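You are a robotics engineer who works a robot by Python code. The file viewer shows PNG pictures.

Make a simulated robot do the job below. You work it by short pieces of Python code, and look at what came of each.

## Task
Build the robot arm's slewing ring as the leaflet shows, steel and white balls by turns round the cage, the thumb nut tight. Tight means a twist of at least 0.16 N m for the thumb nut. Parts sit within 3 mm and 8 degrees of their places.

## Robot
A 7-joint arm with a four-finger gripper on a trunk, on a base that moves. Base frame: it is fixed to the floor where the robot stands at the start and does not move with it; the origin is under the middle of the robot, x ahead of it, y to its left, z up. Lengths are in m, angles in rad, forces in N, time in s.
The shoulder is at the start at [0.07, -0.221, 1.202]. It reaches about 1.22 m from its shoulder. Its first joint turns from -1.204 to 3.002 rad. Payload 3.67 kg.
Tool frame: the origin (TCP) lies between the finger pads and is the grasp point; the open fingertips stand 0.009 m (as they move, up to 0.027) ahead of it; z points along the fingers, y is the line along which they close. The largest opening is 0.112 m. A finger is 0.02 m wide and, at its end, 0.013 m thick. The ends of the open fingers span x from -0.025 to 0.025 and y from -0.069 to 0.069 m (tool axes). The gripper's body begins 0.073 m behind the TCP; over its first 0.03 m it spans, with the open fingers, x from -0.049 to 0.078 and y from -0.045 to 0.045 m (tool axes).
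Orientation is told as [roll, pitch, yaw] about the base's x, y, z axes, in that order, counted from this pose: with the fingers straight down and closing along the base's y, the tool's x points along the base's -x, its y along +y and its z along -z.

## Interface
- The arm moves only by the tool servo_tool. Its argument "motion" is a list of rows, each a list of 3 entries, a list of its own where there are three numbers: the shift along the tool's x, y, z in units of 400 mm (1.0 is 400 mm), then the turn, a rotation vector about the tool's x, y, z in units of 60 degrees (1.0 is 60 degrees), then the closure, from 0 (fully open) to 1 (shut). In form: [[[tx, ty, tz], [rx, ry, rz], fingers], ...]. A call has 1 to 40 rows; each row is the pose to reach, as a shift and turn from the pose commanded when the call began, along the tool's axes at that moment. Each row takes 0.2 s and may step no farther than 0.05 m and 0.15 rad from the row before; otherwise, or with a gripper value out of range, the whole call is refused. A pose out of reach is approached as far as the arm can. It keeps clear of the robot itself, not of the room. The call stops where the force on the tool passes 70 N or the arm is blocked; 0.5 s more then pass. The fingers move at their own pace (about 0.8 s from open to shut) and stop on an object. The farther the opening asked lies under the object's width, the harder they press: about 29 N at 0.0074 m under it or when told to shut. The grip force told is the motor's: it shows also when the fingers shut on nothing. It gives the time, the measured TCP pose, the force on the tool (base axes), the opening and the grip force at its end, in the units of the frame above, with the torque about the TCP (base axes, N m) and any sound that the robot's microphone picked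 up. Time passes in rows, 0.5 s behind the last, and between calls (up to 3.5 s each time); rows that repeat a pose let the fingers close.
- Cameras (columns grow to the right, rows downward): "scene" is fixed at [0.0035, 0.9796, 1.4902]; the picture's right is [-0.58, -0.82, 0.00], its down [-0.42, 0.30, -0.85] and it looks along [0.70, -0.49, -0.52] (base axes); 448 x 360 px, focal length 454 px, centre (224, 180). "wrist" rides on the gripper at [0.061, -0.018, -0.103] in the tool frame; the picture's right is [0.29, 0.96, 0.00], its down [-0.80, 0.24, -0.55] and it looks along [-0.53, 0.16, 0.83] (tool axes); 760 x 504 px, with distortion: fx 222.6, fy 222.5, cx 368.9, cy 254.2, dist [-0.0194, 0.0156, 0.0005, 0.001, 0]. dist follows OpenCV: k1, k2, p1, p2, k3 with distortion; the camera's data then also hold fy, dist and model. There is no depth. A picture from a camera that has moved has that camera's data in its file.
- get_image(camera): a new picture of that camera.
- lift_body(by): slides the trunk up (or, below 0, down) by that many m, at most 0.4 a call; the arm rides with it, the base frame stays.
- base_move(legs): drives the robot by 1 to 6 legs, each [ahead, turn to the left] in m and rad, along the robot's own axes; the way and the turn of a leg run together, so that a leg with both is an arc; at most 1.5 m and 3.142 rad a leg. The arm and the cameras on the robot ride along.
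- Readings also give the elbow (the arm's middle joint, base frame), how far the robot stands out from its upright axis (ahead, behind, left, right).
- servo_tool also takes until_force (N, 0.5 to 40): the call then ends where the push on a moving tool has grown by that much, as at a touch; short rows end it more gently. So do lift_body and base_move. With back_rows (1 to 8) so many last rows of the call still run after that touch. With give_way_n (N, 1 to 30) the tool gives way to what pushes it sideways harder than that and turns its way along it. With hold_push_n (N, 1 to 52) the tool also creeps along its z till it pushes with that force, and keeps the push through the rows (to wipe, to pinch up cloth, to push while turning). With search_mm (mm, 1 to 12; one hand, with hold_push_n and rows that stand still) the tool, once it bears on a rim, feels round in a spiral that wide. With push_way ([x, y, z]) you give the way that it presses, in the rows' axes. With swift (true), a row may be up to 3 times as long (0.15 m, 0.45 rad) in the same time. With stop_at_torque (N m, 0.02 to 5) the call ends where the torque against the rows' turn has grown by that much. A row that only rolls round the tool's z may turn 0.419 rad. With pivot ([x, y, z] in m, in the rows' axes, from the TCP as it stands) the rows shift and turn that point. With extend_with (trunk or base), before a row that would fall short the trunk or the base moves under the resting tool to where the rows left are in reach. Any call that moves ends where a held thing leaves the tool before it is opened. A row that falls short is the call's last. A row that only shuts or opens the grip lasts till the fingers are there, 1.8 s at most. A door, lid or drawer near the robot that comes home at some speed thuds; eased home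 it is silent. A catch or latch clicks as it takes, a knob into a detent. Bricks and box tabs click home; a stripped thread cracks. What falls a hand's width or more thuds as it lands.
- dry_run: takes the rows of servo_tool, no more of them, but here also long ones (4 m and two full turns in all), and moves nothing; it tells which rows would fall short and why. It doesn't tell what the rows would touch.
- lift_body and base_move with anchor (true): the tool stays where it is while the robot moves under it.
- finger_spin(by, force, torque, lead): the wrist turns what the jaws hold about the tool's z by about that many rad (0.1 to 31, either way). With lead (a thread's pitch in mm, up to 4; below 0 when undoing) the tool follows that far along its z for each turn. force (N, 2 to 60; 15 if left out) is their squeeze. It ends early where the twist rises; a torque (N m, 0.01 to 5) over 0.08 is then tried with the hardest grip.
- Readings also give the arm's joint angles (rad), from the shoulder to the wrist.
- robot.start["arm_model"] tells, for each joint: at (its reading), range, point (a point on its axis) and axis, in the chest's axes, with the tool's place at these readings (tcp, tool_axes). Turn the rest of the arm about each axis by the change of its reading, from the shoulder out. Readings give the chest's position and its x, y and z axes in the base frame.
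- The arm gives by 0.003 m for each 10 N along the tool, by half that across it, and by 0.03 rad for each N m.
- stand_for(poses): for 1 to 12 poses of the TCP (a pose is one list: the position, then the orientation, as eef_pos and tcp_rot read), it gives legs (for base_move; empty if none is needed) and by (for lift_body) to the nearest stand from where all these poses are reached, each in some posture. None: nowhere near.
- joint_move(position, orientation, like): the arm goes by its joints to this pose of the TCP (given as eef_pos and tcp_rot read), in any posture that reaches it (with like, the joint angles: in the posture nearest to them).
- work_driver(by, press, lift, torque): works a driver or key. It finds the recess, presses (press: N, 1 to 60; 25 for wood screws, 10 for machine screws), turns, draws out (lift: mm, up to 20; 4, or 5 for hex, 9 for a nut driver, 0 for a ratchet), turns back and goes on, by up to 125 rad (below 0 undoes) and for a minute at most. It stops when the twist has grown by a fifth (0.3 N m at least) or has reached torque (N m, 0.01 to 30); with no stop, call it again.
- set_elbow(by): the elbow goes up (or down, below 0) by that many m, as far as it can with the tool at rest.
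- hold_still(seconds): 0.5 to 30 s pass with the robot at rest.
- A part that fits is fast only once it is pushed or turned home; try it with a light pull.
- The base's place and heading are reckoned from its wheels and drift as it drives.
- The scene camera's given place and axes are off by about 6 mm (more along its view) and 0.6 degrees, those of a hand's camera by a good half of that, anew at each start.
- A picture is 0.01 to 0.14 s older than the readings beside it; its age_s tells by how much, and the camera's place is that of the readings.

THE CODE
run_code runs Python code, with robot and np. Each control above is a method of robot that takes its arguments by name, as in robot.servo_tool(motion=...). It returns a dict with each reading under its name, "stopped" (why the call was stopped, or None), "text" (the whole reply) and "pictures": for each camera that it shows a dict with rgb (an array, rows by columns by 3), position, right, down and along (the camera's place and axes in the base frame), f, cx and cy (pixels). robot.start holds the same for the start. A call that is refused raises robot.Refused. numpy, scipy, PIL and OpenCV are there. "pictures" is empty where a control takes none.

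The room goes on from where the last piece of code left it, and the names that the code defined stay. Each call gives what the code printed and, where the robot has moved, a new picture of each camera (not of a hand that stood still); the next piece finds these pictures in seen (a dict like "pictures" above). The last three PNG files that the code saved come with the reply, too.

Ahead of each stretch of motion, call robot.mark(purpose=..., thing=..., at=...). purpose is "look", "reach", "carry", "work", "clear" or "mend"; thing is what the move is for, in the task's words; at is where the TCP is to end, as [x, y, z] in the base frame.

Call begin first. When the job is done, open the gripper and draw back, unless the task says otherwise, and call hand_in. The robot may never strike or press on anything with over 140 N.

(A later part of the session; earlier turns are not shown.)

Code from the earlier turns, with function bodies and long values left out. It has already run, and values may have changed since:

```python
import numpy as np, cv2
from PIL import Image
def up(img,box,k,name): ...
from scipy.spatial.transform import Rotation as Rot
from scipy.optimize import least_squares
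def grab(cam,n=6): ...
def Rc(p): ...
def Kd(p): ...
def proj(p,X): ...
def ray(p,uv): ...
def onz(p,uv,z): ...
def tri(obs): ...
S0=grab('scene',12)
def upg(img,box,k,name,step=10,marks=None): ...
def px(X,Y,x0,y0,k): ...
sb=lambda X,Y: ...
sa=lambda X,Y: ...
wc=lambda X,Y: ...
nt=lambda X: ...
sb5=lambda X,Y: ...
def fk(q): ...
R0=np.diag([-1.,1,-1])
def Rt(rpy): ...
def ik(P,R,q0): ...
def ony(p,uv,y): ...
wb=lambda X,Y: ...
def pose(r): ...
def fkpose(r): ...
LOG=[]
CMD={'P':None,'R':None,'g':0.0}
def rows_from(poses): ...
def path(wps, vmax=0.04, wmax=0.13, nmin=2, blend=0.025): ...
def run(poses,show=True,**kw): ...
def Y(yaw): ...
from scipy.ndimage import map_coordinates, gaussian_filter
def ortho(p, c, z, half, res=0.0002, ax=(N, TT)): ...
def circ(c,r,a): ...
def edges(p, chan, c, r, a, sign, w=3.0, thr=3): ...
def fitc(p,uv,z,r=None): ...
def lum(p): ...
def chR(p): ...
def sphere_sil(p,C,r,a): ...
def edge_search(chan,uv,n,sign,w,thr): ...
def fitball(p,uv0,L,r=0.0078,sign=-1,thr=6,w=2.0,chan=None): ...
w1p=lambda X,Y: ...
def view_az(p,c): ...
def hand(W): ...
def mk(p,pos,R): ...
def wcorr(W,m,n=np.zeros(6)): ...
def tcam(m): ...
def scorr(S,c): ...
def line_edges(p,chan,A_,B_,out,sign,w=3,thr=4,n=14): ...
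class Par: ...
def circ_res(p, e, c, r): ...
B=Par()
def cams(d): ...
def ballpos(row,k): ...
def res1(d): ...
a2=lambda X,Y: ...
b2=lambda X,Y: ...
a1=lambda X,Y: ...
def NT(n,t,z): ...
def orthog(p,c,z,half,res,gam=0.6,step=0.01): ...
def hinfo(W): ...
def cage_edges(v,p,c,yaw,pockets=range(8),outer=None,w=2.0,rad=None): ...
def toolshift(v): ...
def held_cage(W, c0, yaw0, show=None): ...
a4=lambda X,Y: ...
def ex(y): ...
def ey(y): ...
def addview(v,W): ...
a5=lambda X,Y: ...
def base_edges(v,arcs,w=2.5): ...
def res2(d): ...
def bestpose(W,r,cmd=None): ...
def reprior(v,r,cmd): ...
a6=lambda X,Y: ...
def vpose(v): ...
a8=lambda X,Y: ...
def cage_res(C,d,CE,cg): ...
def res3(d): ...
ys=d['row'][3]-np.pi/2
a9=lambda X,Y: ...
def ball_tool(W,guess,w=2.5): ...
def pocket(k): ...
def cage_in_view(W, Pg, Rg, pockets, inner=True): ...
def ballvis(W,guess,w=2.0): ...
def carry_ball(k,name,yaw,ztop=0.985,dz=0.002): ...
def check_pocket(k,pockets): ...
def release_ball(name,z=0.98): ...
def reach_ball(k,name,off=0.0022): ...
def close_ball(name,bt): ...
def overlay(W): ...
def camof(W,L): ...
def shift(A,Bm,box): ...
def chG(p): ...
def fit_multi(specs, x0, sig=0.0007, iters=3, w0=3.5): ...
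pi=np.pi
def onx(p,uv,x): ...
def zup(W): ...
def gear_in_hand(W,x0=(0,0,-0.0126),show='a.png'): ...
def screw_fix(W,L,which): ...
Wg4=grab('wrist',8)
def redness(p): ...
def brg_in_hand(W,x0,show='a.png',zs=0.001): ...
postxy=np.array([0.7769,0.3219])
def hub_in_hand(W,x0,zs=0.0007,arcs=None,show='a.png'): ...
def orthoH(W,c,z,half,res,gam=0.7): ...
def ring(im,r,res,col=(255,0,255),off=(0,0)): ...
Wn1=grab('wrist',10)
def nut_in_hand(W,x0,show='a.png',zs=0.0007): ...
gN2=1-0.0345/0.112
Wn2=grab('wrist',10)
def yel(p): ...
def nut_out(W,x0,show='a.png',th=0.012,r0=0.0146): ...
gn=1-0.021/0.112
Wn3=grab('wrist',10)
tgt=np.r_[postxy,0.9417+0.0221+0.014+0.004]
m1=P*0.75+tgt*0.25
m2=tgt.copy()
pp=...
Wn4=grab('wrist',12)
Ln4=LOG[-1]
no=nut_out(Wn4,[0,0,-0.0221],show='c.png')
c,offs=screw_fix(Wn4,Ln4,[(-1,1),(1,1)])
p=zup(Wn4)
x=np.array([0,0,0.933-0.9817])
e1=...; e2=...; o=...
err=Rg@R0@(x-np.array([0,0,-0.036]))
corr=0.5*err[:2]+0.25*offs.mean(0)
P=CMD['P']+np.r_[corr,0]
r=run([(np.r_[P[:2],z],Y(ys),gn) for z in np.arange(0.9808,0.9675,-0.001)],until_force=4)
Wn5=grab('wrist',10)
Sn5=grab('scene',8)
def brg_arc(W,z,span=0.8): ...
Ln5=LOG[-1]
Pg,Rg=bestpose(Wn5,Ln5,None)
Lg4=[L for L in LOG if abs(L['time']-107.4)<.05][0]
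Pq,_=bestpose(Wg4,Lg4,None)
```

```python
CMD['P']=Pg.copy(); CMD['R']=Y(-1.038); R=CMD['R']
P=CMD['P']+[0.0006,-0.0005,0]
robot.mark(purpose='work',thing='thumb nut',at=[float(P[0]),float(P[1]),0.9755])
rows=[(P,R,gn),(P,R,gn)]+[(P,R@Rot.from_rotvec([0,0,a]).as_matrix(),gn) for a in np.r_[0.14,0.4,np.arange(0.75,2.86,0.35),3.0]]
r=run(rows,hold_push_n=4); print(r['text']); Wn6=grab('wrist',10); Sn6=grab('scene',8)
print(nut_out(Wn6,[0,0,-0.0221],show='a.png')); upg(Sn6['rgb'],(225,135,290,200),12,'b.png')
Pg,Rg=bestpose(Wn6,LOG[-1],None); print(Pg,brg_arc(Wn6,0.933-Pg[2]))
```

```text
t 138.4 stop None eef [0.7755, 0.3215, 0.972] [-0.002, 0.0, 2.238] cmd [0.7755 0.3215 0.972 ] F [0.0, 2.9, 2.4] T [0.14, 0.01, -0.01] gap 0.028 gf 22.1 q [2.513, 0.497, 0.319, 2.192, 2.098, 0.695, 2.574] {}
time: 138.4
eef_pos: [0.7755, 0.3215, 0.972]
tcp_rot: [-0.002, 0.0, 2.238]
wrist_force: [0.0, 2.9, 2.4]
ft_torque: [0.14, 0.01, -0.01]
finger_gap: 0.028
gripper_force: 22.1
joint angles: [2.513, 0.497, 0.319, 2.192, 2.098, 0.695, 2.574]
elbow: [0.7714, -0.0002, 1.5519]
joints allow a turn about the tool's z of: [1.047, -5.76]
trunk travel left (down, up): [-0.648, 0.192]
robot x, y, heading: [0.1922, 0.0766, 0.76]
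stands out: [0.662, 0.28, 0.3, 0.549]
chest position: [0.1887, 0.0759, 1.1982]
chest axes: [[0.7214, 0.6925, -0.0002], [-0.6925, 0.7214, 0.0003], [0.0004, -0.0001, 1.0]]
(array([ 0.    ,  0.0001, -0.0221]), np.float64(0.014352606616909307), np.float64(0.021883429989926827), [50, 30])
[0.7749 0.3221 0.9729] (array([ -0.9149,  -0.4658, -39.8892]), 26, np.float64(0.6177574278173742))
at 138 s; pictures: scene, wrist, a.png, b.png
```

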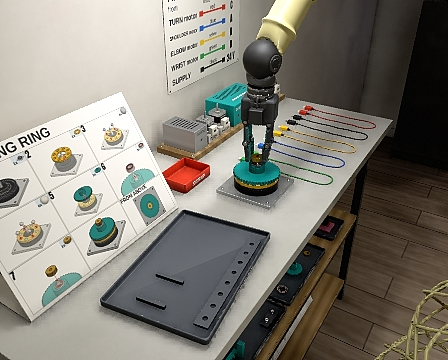

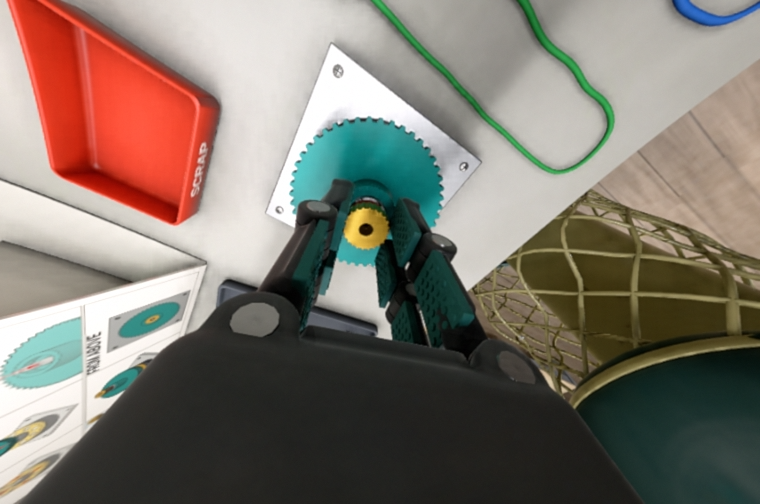

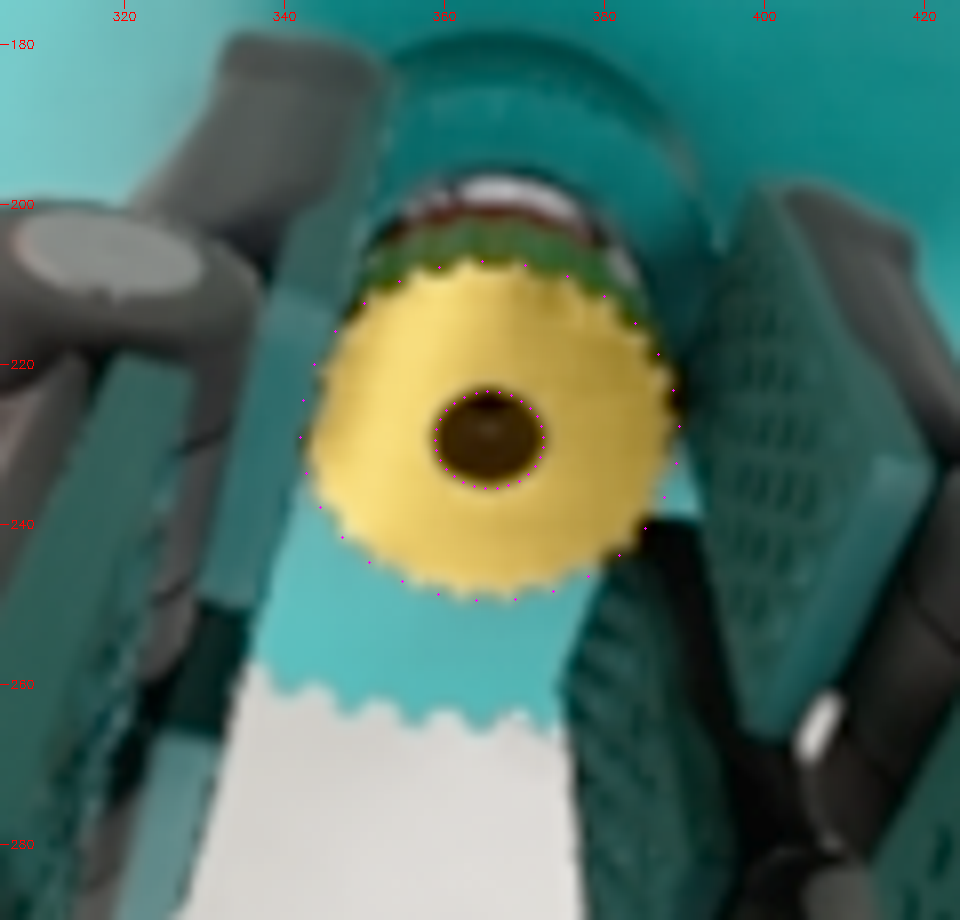

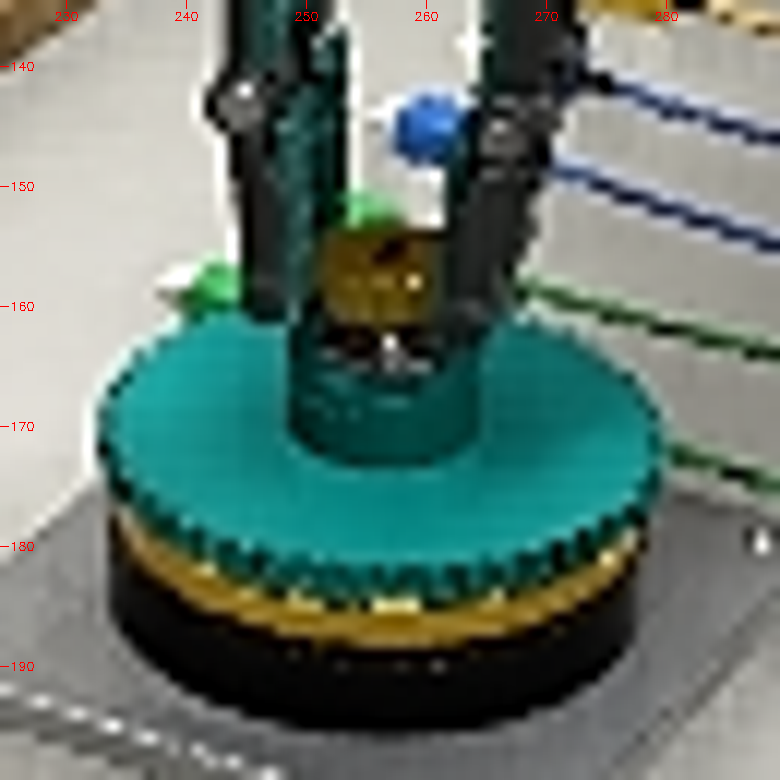

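```python
robot.mark(purpose='work',thing='thumb nut',at=[0.7755,0.3215,0.969])
r=robot.finger_spin(by=28,force=15,torque=0.25,lead=1.25); print(r['text']); Lf={k:v for k,v in r.items() if k!='pictures'}
Wn7=grab('wrist',10); Sn7=grab('scene',8)
upg(Sn7['rgb'],(225,135,290,200),12,'b.png'); upg((255*(Wn7['rgb']/255.)**.7).astype(np.uint8),(305,175,425,290),8,'a.png',20)
```

```text
time: 201.9
eef_pos: [0.7775, 0.32, 0.9721]
tcp_rot: [0.006, 0.002, 1.521]
wrist_force: [0.8, 0.5, 0.8]
mean force: [0.01, 0.07, -0.33]
ft_torque: [0.01, -0.02, -0.01]
finger_gap: 0.0425
gripper_force: 0.2
joint angles: [2.567, 0.278, 0.157, 2.19, 2.445, 0.506, 3.004]
elbow: [0.7107, 0.0791, 1.6026]
trunk travel left (down, up): [-0.648, 0.192]
robot x, y, heading: [0.1922, 0.0766, 0.76]
stands out: [0.664, 0.28, 0.3, 0.436]
chest position: [0.1886, 0.0759, 1.198]
chest axes: [[0.7216, 0.6923, -0.0001], [-0.6923, 0.7216, 0.0003], [0.0003, -0.0001, 1.0]]
fingers rolled: 19.548
strokes: 7
at 202 s; pictures: scene, wrist, b.png, a.png
```

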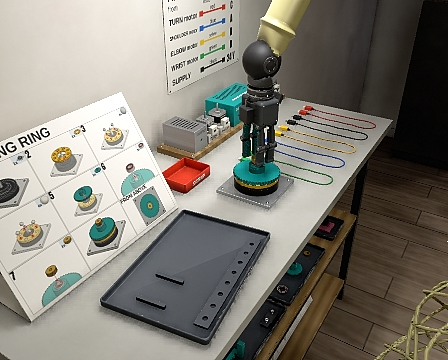

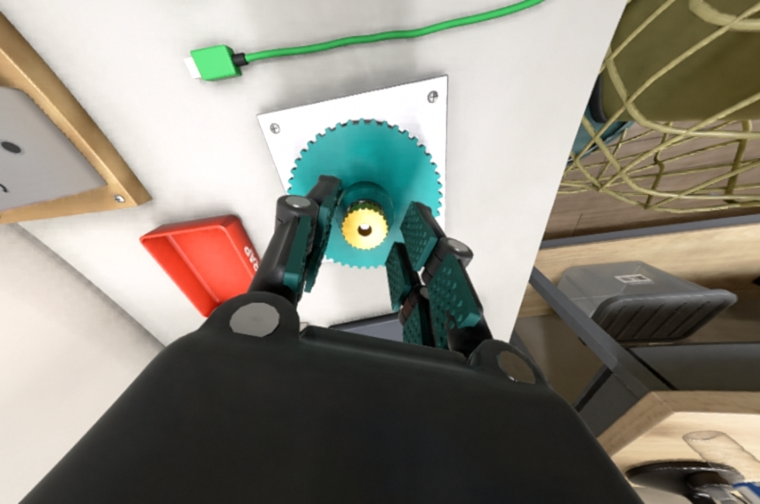

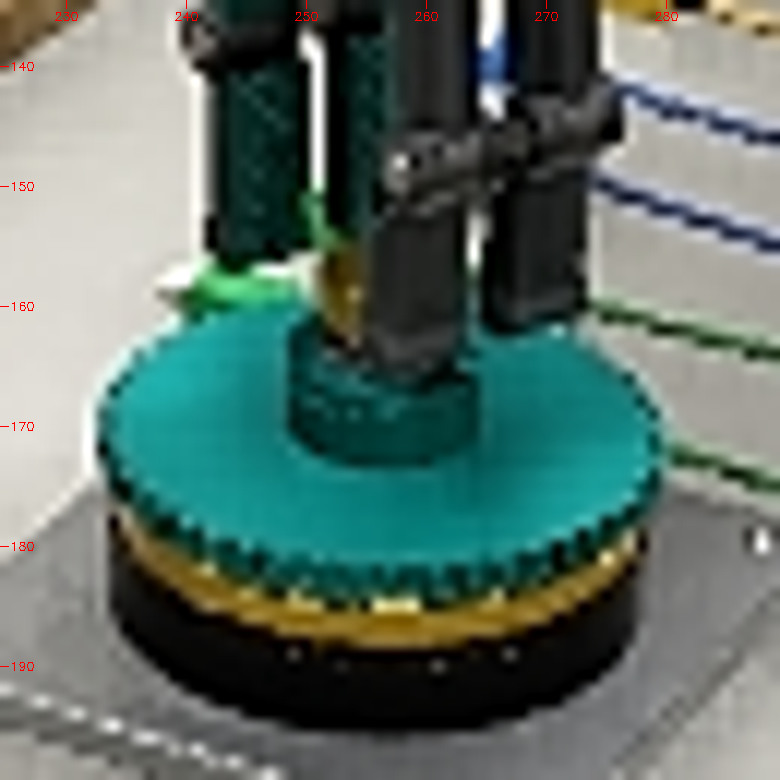

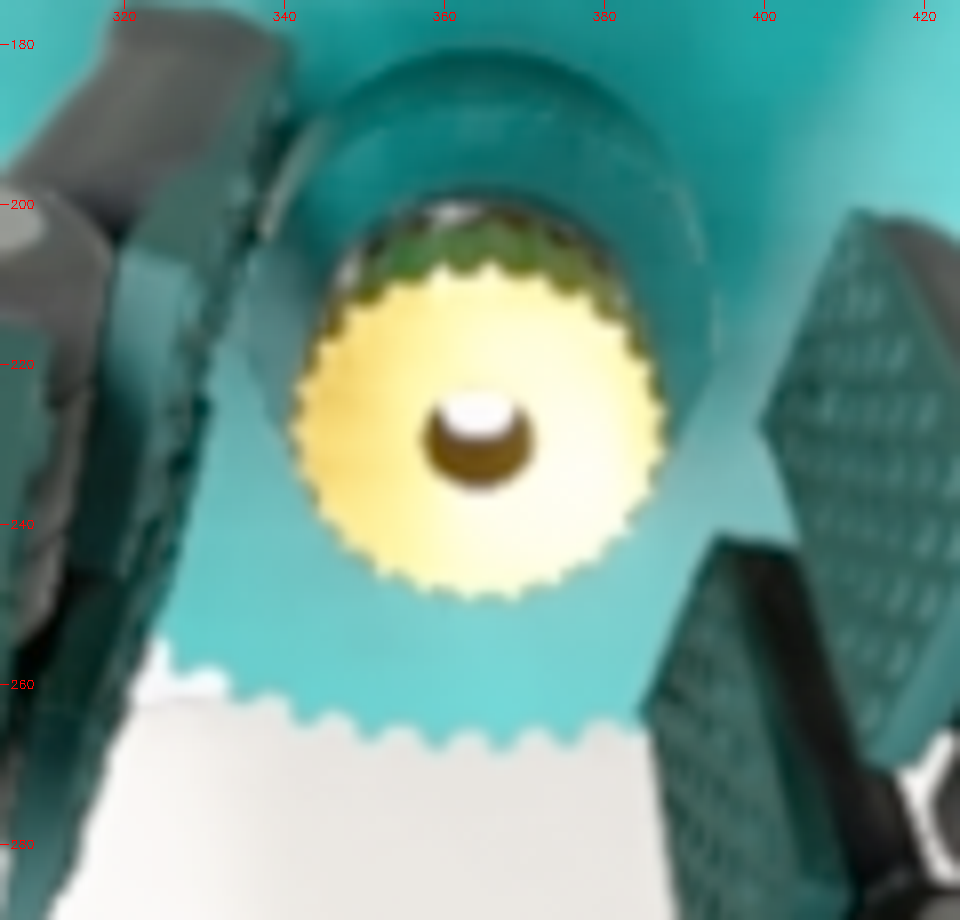

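```python
print({k:v for k,v in Lf.items() if k not in ('text',) and k in ('stopped','fingers rolled','strokes')})
r=robot.finger_spin(by=20,force=15,torque=0.25,lead=1.25); print(r['text']); Lf2={k:v for k,v in r.items() if k!='pictures'}
Wn8=grab('wrist',10); Sn8=grab('scene',8)
upg(Sn8['rgb'],(225,135,290,200),12,'b.png'); upg((255*(Wn8['rgb']/255.)**.7).astype(np.uint8),(305,175,425,290),8,'a.png',20)
```

```text
{'stopped': None, 'fingers rolled': 19.548, 'strokes': 7}
time: 223.6
eef_pos: [0.7758, 0.3205, 0.9719]
tcp_rot: [-0.002, -0.012, 2.729]
wrist_force: [0.3, -0.4, -0.1]
mean force: [0.02, 0.07, 0.19]
ft_torque: [0.0, 0.01, -0.03]
finger_gap: 0.0417
gripper_force: 0.1
joint angles: [2.494, 0.538, 0.346, 2.189, 2.07, 0.721, 2.098]
elbow: [0.7881, -0.0134, 1.5402]
trunk travel left (down, up): [-0.648, 0.192]
robot x, y, heading: [0.1922, 0.0766, 0.76]
stands out: [0.663, 0.28, 0.3, 0.568]
chest position: [0.1887, 0.0758, 1.198]
chest axes: [[0.7216, 0.6923, -0.0002], [-0.6923, 0.7216, 0.0004], [0.0004, -0.0002, 1.0]]
fingers rolled: 2.356
strokes: 3
stopped: the twist at the wrist rose to the torque asked for
at 224 s; pictures: scene, wrist, b.png, a.png
```

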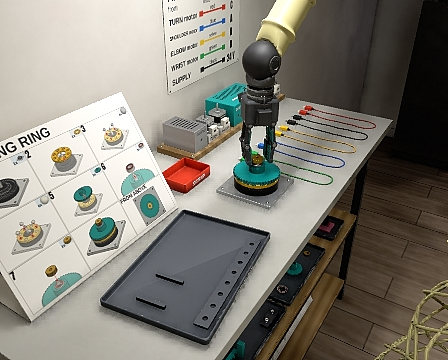

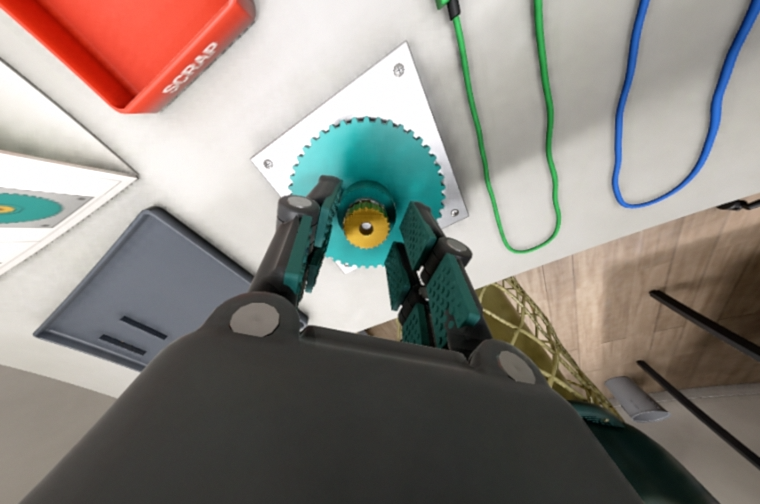

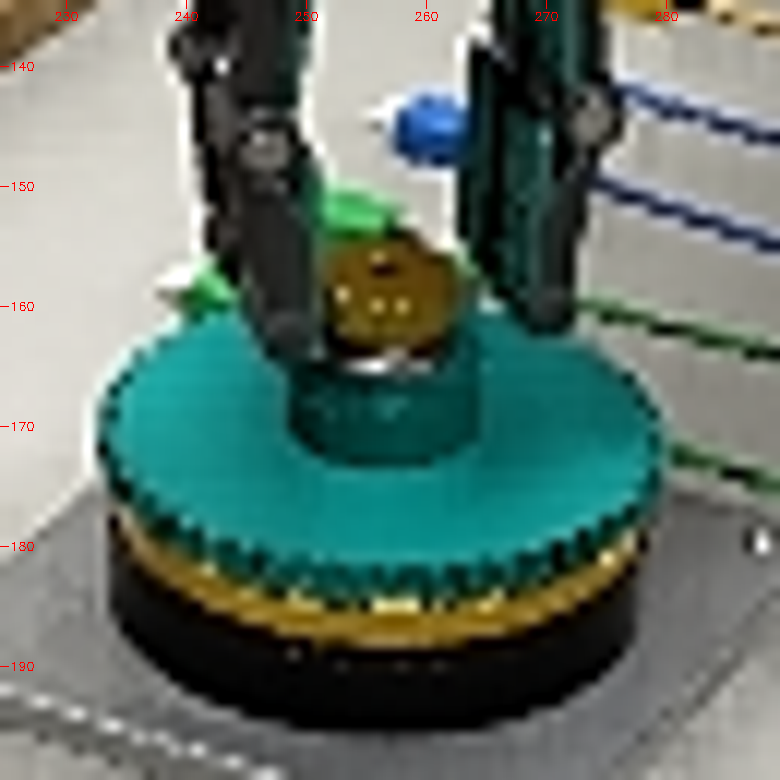

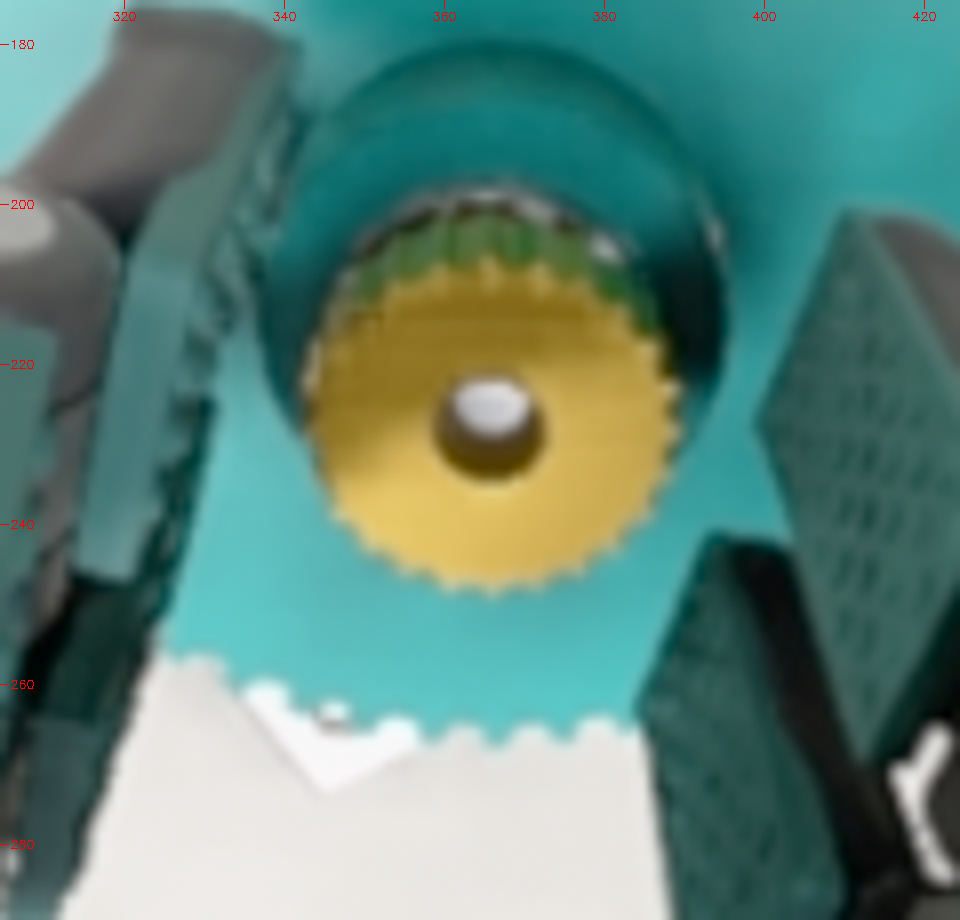

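```python
Pg,Rg=bestpose(Wn8,Lf2,None); CMD['P']=Pg; CMD['R']=Rg; CMD['g']=1-0.042/0.112
tgt=Pg+np.array([-0.045,-0.045,0.13])
robot.mark(purpose='clear',thing='thumb nut',at=[float(x) for x in tgt])
pp=path([(Pg+[0,0,0.045],Rg,0.45),(tgt,Rg,0.0)],vmax=0.035,blend=0.025)
print(robot.dry_run(motion=rows_from(pp))['text'])
r=run(pp); We=grab('wrist',12); Se=grab('scene',12)
C=cams(B.v); cs=dict(C['S0']); a=np.linspace(0,2*pi,40)
upg(Se['rgb'],(212,140,300,215),12,'a.png')
c=camof(We,LOG[-1]); uv=proj(c,np.r_[postxy,0.92])[0].astype(int); print(uv)
upg(We['rgb'],(max(uv[0]-90,0),max(uv[1]-90,0),uv[0]+90,uv[1]+90),6,'b.png',20)
df=np.abs(Se['rgb'].astype(int)-S0['rgb'].astype(int)).max(2); Image.fromarray(np.hstack([S0['rgb'],Se['rgb'],np.repeat(np.clip(df*3,0,255).astype(np.uint8)[...,None],3,2)])).save('c.png')
```

```text
every row is in reach
t 225.3 stop None eef [0.7321, 0.2769, 1.1011] [0.001, -0.011, 2.726] cmd [0.7304 0.2766 1.101 ] F [0.6, 0.3, -0.6] T [-0.02, -0.01, 0.0] gap 0.112 gf 0.1 q [2.787, 0.637, 0.38, 2.299, 2.227, 0.937, 2.042] {}
[321 131]
at 225 s; pictures: scene, wrist, a.png, b.png, c.png
```

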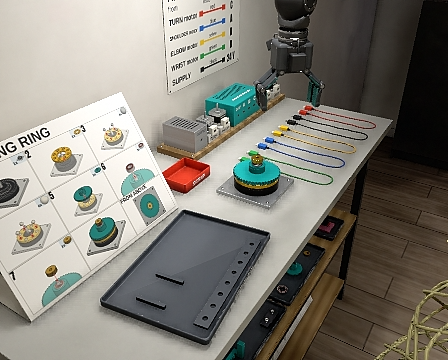

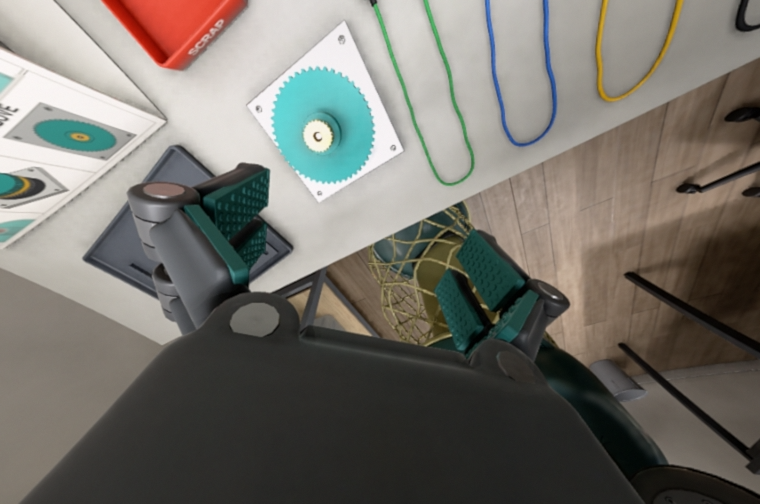

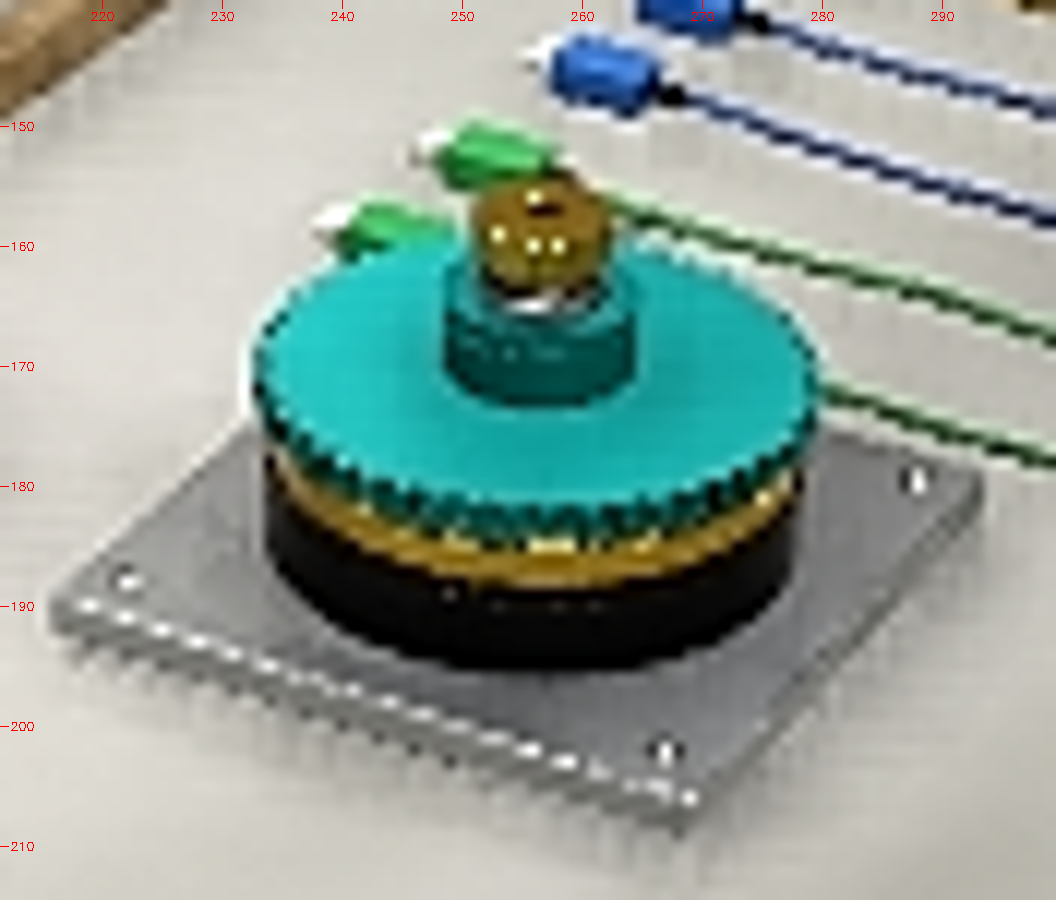

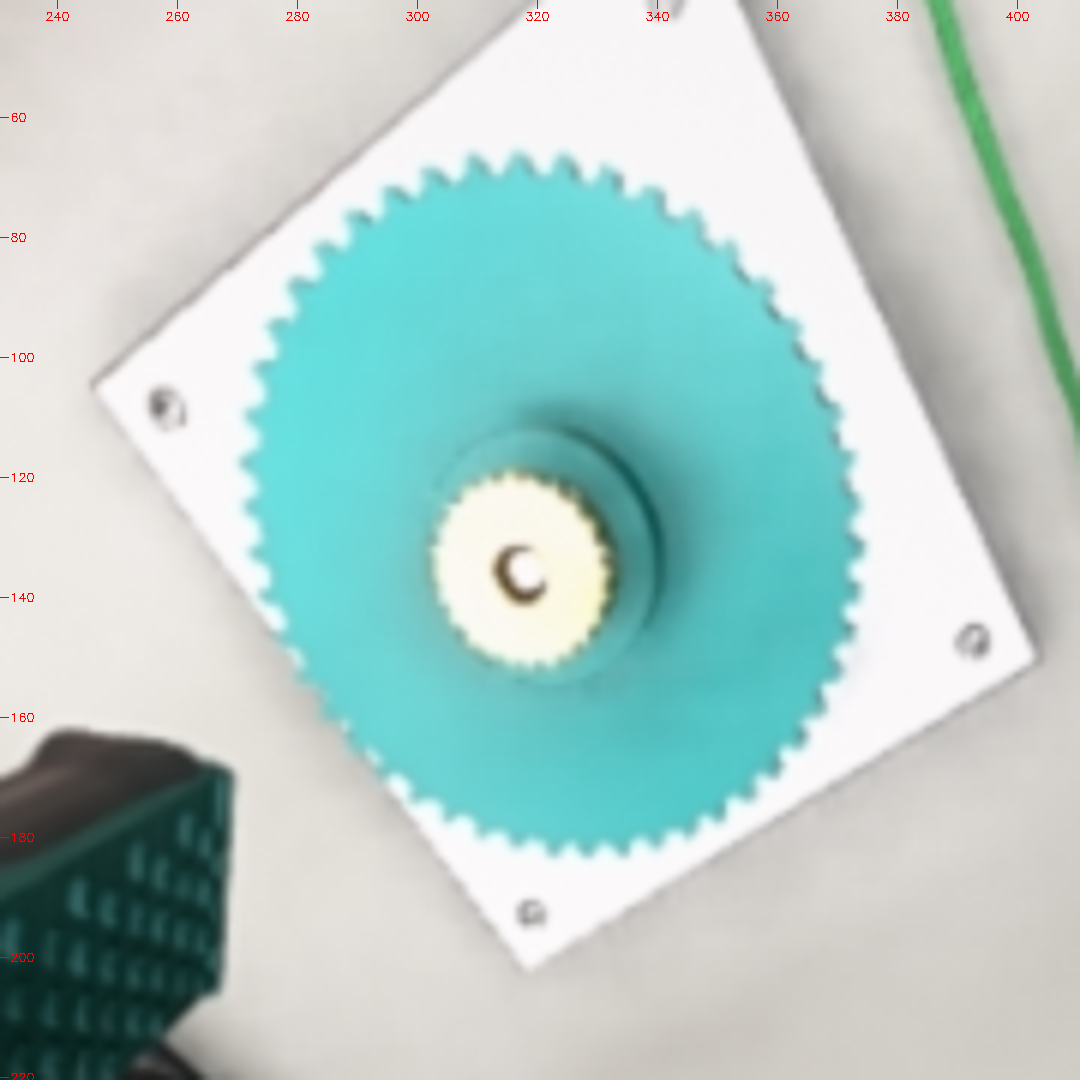

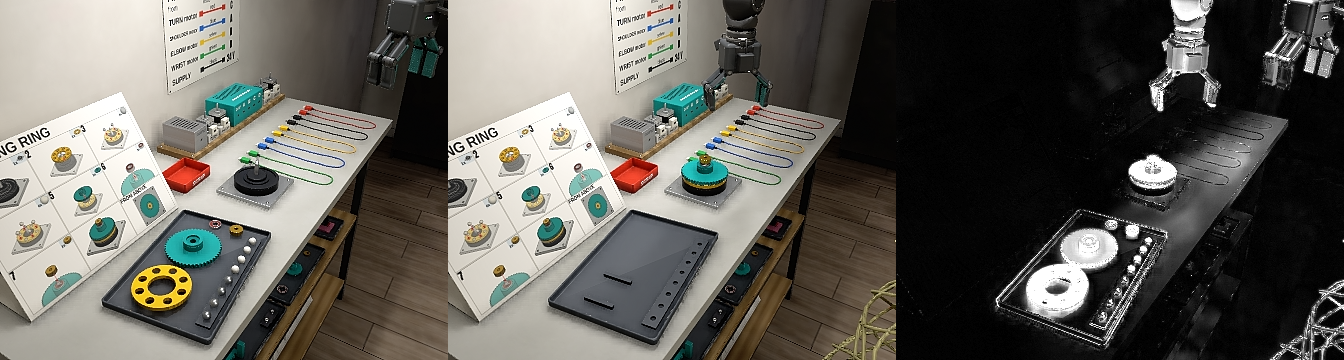

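Request:
hand_in()

```text
Handed in.
```

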